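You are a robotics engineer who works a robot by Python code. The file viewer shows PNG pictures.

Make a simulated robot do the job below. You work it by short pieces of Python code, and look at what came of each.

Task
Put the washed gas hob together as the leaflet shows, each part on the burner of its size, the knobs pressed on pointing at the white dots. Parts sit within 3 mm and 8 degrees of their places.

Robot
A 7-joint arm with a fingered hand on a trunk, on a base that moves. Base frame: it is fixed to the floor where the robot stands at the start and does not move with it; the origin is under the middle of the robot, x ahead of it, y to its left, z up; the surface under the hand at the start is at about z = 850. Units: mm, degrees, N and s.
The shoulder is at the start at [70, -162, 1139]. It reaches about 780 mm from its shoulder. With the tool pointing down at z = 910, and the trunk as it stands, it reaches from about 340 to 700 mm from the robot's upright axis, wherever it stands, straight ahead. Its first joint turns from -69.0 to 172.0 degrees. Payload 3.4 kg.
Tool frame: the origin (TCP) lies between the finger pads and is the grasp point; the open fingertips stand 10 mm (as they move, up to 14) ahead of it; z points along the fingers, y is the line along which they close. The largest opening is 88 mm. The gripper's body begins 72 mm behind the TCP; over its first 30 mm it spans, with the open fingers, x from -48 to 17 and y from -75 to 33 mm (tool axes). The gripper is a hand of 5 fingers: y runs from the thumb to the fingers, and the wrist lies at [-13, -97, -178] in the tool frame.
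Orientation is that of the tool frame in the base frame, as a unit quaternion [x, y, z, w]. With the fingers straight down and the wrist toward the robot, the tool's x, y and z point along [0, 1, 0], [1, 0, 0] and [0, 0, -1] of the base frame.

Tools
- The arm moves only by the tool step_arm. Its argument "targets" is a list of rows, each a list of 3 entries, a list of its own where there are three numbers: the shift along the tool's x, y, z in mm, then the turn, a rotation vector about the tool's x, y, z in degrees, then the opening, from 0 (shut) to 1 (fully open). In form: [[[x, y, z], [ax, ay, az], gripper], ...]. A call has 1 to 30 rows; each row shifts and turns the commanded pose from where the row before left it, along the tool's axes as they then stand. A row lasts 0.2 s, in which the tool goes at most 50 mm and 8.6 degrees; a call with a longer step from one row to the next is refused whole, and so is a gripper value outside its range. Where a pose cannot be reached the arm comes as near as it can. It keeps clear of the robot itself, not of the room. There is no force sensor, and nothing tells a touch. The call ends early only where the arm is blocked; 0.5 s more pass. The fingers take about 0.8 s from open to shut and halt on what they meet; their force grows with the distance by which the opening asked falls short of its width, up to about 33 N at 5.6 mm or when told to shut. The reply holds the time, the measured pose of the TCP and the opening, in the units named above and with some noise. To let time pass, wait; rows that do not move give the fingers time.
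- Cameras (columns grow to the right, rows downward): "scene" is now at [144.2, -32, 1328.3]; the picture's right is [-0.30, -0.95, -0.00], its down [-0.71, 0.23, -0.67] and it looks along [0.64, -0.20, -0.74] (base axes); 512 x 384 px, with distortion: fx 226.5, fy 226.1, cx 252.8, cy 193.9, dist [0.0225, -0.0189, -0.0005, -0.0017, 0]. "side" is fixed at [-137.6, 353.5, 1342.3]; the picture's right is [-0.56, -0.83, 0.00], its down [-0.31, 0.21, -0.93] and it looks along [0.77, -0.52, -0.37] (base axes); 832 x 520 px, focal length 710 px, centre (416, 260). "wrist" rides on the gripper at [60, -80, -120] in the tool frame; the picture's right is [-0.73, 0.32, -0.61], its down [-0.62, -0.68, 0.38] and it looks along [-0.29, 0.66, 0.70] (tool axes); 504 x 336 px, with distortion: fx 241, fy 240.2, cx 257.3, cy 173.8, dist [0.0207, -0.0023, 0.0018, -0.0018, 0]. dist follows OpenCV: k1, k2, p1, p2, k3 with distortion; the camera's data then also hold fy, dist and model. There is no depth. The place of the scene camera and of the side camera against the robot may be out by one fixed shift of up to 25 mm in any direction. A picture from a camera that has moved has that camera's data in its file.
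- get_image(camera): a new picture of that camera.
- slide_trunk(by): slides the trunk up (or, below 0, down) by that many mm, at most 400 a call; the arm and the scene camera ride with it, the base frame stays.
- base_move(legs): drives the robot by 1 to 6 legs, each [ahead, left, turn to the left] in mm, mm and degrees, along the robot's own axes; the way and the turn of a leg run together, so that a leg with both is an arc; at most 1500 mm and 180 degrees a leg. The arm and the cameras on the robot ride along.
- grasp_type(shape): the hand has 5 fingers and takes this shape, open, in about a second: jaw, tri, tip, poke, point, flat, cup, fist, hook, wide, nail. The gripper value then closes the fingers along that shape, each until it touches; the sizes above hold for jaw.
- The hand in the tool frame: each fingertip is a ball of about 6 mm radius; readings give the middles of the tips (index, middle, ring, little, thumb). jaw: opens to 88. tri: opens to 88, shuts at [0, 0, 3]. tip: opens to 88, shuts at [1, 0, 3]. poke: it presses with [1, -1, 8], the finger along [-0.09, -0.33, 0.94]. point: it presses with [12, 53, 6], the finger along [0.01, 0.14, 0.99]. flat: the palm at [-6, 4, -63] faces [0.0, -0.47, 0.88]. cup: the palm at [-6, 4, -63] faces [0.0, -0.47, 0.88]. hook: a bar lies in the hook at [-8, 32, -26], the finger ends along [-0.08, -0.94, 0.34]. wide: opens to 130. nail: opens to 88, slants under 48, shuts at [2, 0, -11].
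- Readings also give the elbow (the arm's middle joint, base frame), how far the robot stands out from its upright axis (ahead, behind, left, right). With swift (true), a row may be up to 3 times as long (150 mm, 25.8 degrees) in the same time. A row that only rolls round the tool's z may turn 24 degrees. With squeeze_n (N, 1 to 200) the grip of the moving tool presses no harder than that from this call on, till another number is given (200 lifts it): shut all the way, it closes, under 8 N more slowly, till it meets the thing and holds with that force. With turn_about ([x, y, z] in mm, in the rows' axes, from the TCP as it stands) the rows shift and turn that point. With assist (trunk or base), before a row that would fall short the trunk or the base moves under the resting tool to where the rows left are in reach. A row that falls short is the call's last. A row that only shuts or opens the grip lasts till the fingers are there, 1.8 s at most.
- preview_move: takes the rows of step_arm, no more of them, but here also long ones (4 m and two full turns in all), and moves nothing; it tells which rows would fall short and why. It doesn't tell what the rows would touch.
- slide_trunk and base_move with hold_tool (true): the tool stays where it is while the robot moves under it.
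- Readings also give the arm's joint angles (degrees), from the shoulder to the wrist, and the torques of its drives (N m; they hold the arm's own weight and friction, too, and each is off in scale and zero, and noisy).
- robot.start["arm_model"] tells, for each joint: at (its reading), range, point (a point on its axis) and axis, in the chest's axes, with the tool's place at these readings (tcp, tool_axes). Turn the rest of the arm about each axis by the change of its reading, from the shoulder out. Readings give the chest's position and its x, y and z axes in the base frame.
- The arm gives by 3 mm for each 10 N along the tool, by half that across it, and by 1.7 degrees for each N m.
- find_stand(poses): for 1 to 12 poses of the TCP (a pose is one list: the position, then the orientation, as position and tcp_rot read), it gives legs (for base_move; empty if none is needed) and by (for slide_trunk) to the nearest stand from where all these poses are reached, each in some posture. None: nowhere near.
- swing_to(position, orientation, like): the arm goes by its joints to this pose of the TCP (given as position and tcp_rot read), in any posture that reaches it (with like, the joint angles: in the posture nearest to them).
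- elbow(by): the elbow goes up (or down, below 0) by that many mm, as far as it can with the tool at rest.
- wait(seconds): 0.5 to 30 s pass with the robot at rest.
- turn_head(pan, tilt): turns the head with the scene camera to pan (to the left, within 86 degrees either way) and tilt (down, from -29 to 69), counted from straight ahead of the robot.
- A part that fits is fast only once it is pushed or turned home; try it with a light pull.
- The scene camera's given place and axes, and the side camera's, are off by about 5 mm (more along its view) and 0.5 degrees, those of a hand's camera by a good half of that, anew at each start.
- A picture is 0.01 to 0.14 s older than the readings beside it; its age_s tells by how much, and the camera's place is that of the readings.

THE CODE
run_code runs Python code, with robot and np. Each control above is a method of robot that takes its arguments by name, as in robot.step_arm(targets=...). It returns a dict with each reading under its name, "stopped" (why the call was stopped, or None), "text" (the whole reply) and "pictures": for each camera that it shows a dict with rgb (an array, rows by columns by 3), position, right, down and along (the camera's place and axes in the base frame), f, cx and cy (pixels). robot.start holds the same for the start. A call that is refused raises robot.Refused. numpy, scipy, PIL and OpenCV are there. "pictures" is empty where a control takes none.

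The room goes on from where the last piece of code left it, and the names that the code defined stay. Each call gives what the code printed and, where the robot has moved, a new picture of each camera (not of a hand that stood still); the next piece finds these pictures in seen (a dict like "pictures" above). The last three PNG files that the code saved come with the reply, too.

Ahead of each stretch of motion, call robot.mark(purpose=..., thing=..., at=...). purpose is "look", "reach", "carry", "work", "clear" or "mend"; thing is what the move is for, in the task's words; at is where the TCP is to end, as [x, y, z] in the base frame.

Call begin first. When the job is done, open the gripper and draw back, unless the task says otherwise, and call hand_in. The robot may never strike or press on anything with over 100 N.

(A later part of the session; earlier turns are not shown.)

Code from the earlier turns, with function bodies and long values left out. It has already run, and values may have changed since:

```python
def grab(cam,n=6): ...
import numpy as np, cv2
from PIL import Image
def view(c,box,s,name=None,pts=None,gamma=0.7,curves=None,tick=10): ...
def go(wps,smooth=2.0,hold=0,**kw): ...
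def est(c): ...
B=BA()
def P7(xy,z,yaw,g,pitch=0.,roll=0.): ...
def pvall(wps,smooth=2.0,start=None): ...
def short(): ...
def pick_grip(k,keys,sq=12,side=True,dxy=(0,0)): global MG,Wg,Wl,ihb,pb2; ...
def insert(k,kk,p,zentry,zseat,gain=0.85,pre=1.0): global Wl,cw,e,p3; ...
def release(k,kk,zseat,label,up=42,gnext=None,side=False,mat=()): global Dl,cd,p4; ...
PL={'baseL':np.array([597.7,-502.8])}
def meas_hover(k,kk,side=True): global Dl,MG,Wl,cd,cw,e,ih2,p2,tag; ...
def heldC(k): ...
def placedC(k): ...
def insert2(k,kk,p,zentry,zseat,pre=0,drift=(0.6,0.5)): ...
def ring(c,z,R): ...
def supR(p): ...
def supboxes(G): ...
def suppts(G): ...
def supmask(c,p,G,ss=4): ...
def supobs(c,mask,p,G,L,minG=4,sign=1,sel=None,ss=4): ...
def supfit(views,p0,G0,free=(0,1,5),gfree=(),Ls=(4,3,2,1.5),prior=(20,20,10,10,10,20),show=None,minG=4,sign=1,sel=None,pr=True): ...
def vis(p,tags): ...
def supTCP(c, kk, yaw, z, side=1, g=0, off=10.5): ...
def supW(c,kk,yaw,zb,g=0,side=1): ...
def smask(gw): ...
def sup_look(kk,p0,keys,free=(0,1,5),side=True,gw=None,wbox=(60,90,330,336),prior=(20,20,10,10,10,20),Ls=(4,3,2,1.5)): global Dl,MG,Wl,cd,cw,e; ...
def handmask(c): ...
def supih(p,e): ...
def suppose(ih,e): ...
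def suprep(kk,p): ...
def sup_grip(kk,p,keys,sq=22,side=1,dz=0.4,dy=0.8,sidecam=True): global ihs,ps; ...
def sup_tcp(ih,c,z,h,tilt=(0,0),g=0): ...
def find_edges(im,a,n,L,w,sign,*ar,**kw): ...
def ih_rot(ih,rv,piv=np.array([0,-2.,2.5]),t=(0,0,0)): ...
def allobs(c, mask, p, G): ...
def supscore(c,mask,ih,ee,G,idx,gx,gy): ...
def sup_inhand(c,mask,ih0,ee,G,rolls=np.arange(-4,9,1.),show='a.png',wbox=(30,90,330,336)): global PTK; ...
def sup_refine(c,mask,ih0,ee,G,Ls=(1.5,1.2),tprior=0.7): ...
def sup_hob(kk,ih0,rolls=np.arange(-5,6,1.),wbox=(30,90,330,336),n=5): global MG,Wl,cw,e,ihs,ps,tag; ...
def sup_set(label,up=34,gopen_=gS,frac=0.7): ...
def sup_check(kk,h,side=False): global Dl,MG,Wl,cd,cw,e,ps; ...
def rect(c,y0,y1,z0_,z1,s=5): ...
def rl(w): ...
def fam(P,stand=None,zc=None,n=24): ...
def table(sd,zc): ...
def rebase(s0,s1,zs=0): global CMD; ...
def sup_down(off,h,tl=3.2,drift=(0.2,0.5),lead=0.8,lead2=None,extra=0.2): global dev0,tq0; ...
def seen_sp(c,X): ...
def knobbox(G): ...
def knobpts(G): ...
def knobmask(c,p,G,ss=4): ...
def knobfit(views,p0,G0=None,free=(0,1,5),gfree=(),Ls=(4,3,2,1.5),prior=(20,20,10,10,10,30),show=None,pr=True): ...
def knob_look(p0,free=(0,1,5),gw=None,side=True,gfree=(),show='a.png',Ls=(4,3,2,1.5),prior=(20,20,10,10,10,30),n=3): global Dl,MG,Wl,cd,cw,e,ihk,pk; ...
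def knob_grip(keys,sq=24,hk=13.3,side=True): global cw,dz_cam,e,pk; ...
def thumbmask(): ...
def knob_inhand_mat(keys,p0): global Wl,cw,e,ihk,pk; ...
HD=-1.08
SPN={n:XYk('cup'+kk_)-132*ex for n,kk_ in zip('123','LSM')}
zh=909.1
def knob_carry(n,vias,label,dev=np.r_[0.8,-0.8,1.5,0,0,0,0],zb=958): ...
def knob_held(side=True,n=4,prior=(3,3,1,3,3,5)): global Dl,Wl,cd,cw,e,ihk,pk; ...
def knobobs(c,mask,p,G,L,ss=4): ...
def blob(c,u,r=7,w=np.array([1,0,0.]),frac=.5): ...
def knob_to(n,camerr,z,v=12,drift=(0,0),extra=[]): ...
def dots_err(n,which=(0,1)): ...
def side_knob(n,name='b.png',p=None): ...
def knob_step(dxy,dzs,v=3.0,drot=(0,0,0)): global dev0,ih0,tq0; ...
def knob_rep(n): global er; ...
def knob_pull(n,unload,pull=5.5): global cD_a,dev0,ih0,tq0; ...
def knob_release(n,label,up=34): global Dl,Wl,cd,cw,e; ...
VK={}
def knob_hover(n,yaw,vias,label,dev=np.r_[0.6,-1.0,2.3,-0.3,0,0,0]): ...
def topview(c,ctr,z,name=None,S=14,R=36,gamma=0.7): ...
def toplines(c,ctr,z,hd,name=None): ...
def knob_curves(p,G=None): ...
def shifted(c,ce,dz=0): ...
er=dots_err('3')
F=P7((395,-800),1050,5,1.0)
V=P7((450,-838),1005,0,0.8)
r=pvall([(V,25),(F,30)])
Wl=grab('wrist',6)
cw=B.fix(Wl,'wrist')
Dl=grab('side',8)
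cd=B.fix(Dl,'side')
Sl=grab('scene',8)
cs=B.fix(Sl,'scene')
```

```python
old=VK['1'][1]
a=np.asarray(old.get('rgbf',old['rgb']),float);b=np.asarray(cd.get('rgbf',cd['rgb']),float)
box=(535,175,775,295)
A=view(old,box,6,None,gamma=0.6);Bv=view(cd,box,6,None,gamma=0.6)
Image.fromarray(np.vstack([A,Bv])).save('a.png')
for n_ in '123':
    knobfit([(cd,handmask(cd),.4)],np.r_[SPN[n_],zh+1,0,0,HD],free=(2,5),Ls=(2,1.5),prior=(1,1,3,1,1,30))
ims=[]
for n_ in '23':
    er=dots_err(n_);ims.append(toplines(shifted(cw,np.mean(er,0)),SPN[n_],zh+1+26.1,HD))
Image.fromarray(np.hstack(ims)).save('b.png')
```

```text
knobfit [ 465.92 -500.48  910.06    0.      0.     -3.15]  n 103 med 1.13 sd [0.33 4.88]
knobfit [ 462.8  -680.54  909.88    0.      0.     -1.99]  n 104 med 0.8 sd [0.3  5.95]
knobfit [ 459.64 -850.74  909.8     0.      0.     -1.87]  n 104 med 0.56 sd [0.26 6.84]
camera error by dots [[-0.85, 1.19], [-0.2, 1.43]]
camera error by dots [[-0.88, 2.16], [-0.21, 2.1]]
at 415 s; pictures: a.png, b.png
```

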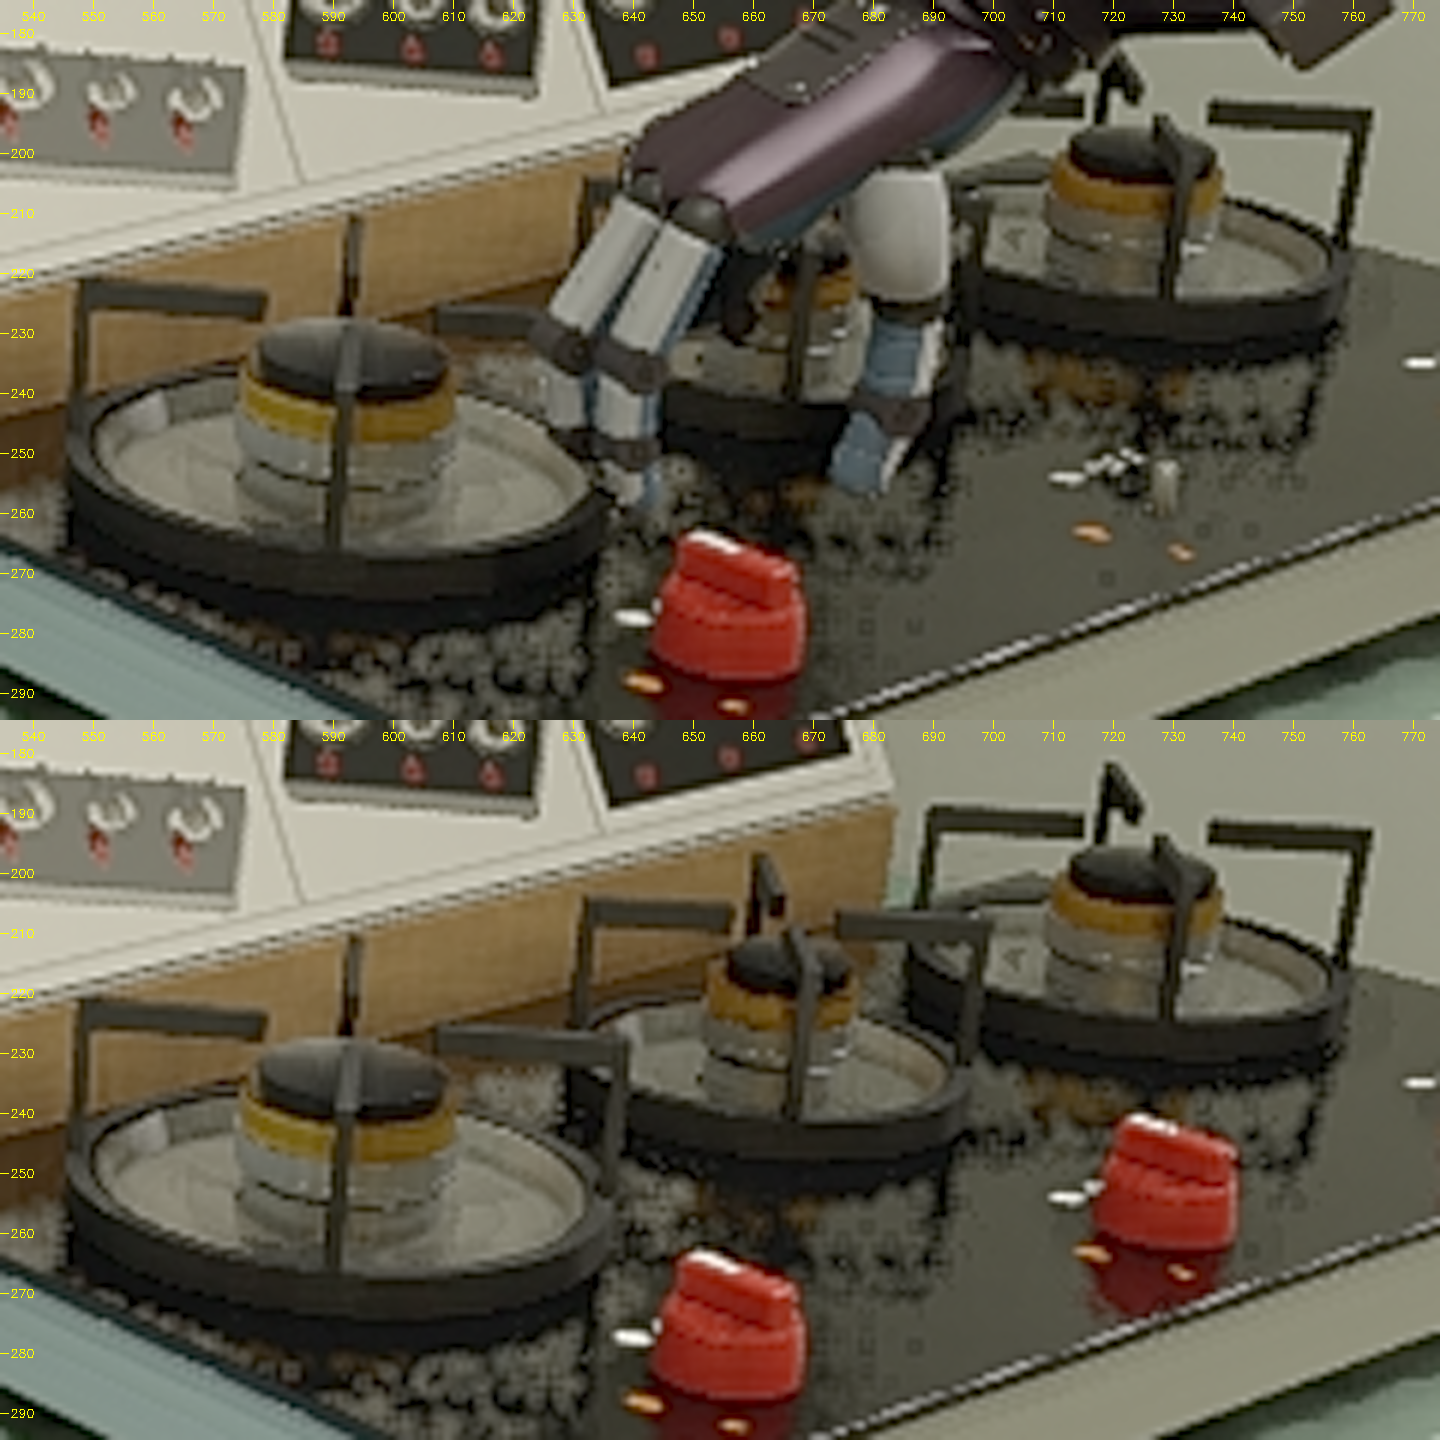

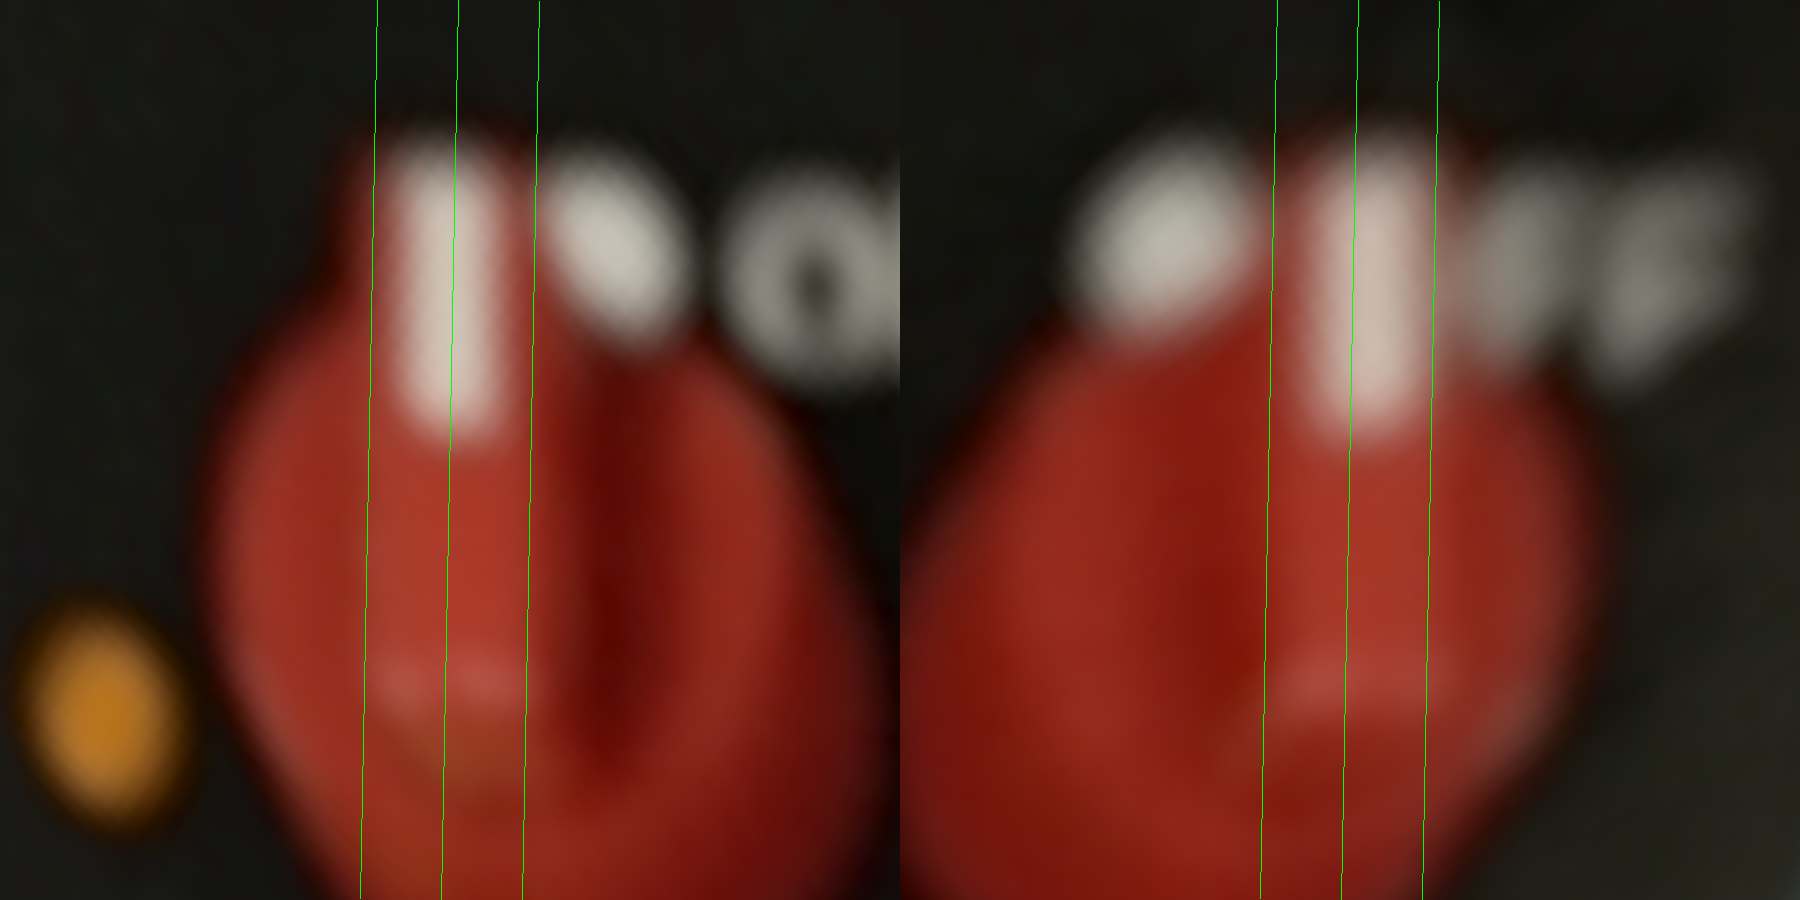

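Request:
hand_in()

```text
Handed in.
```

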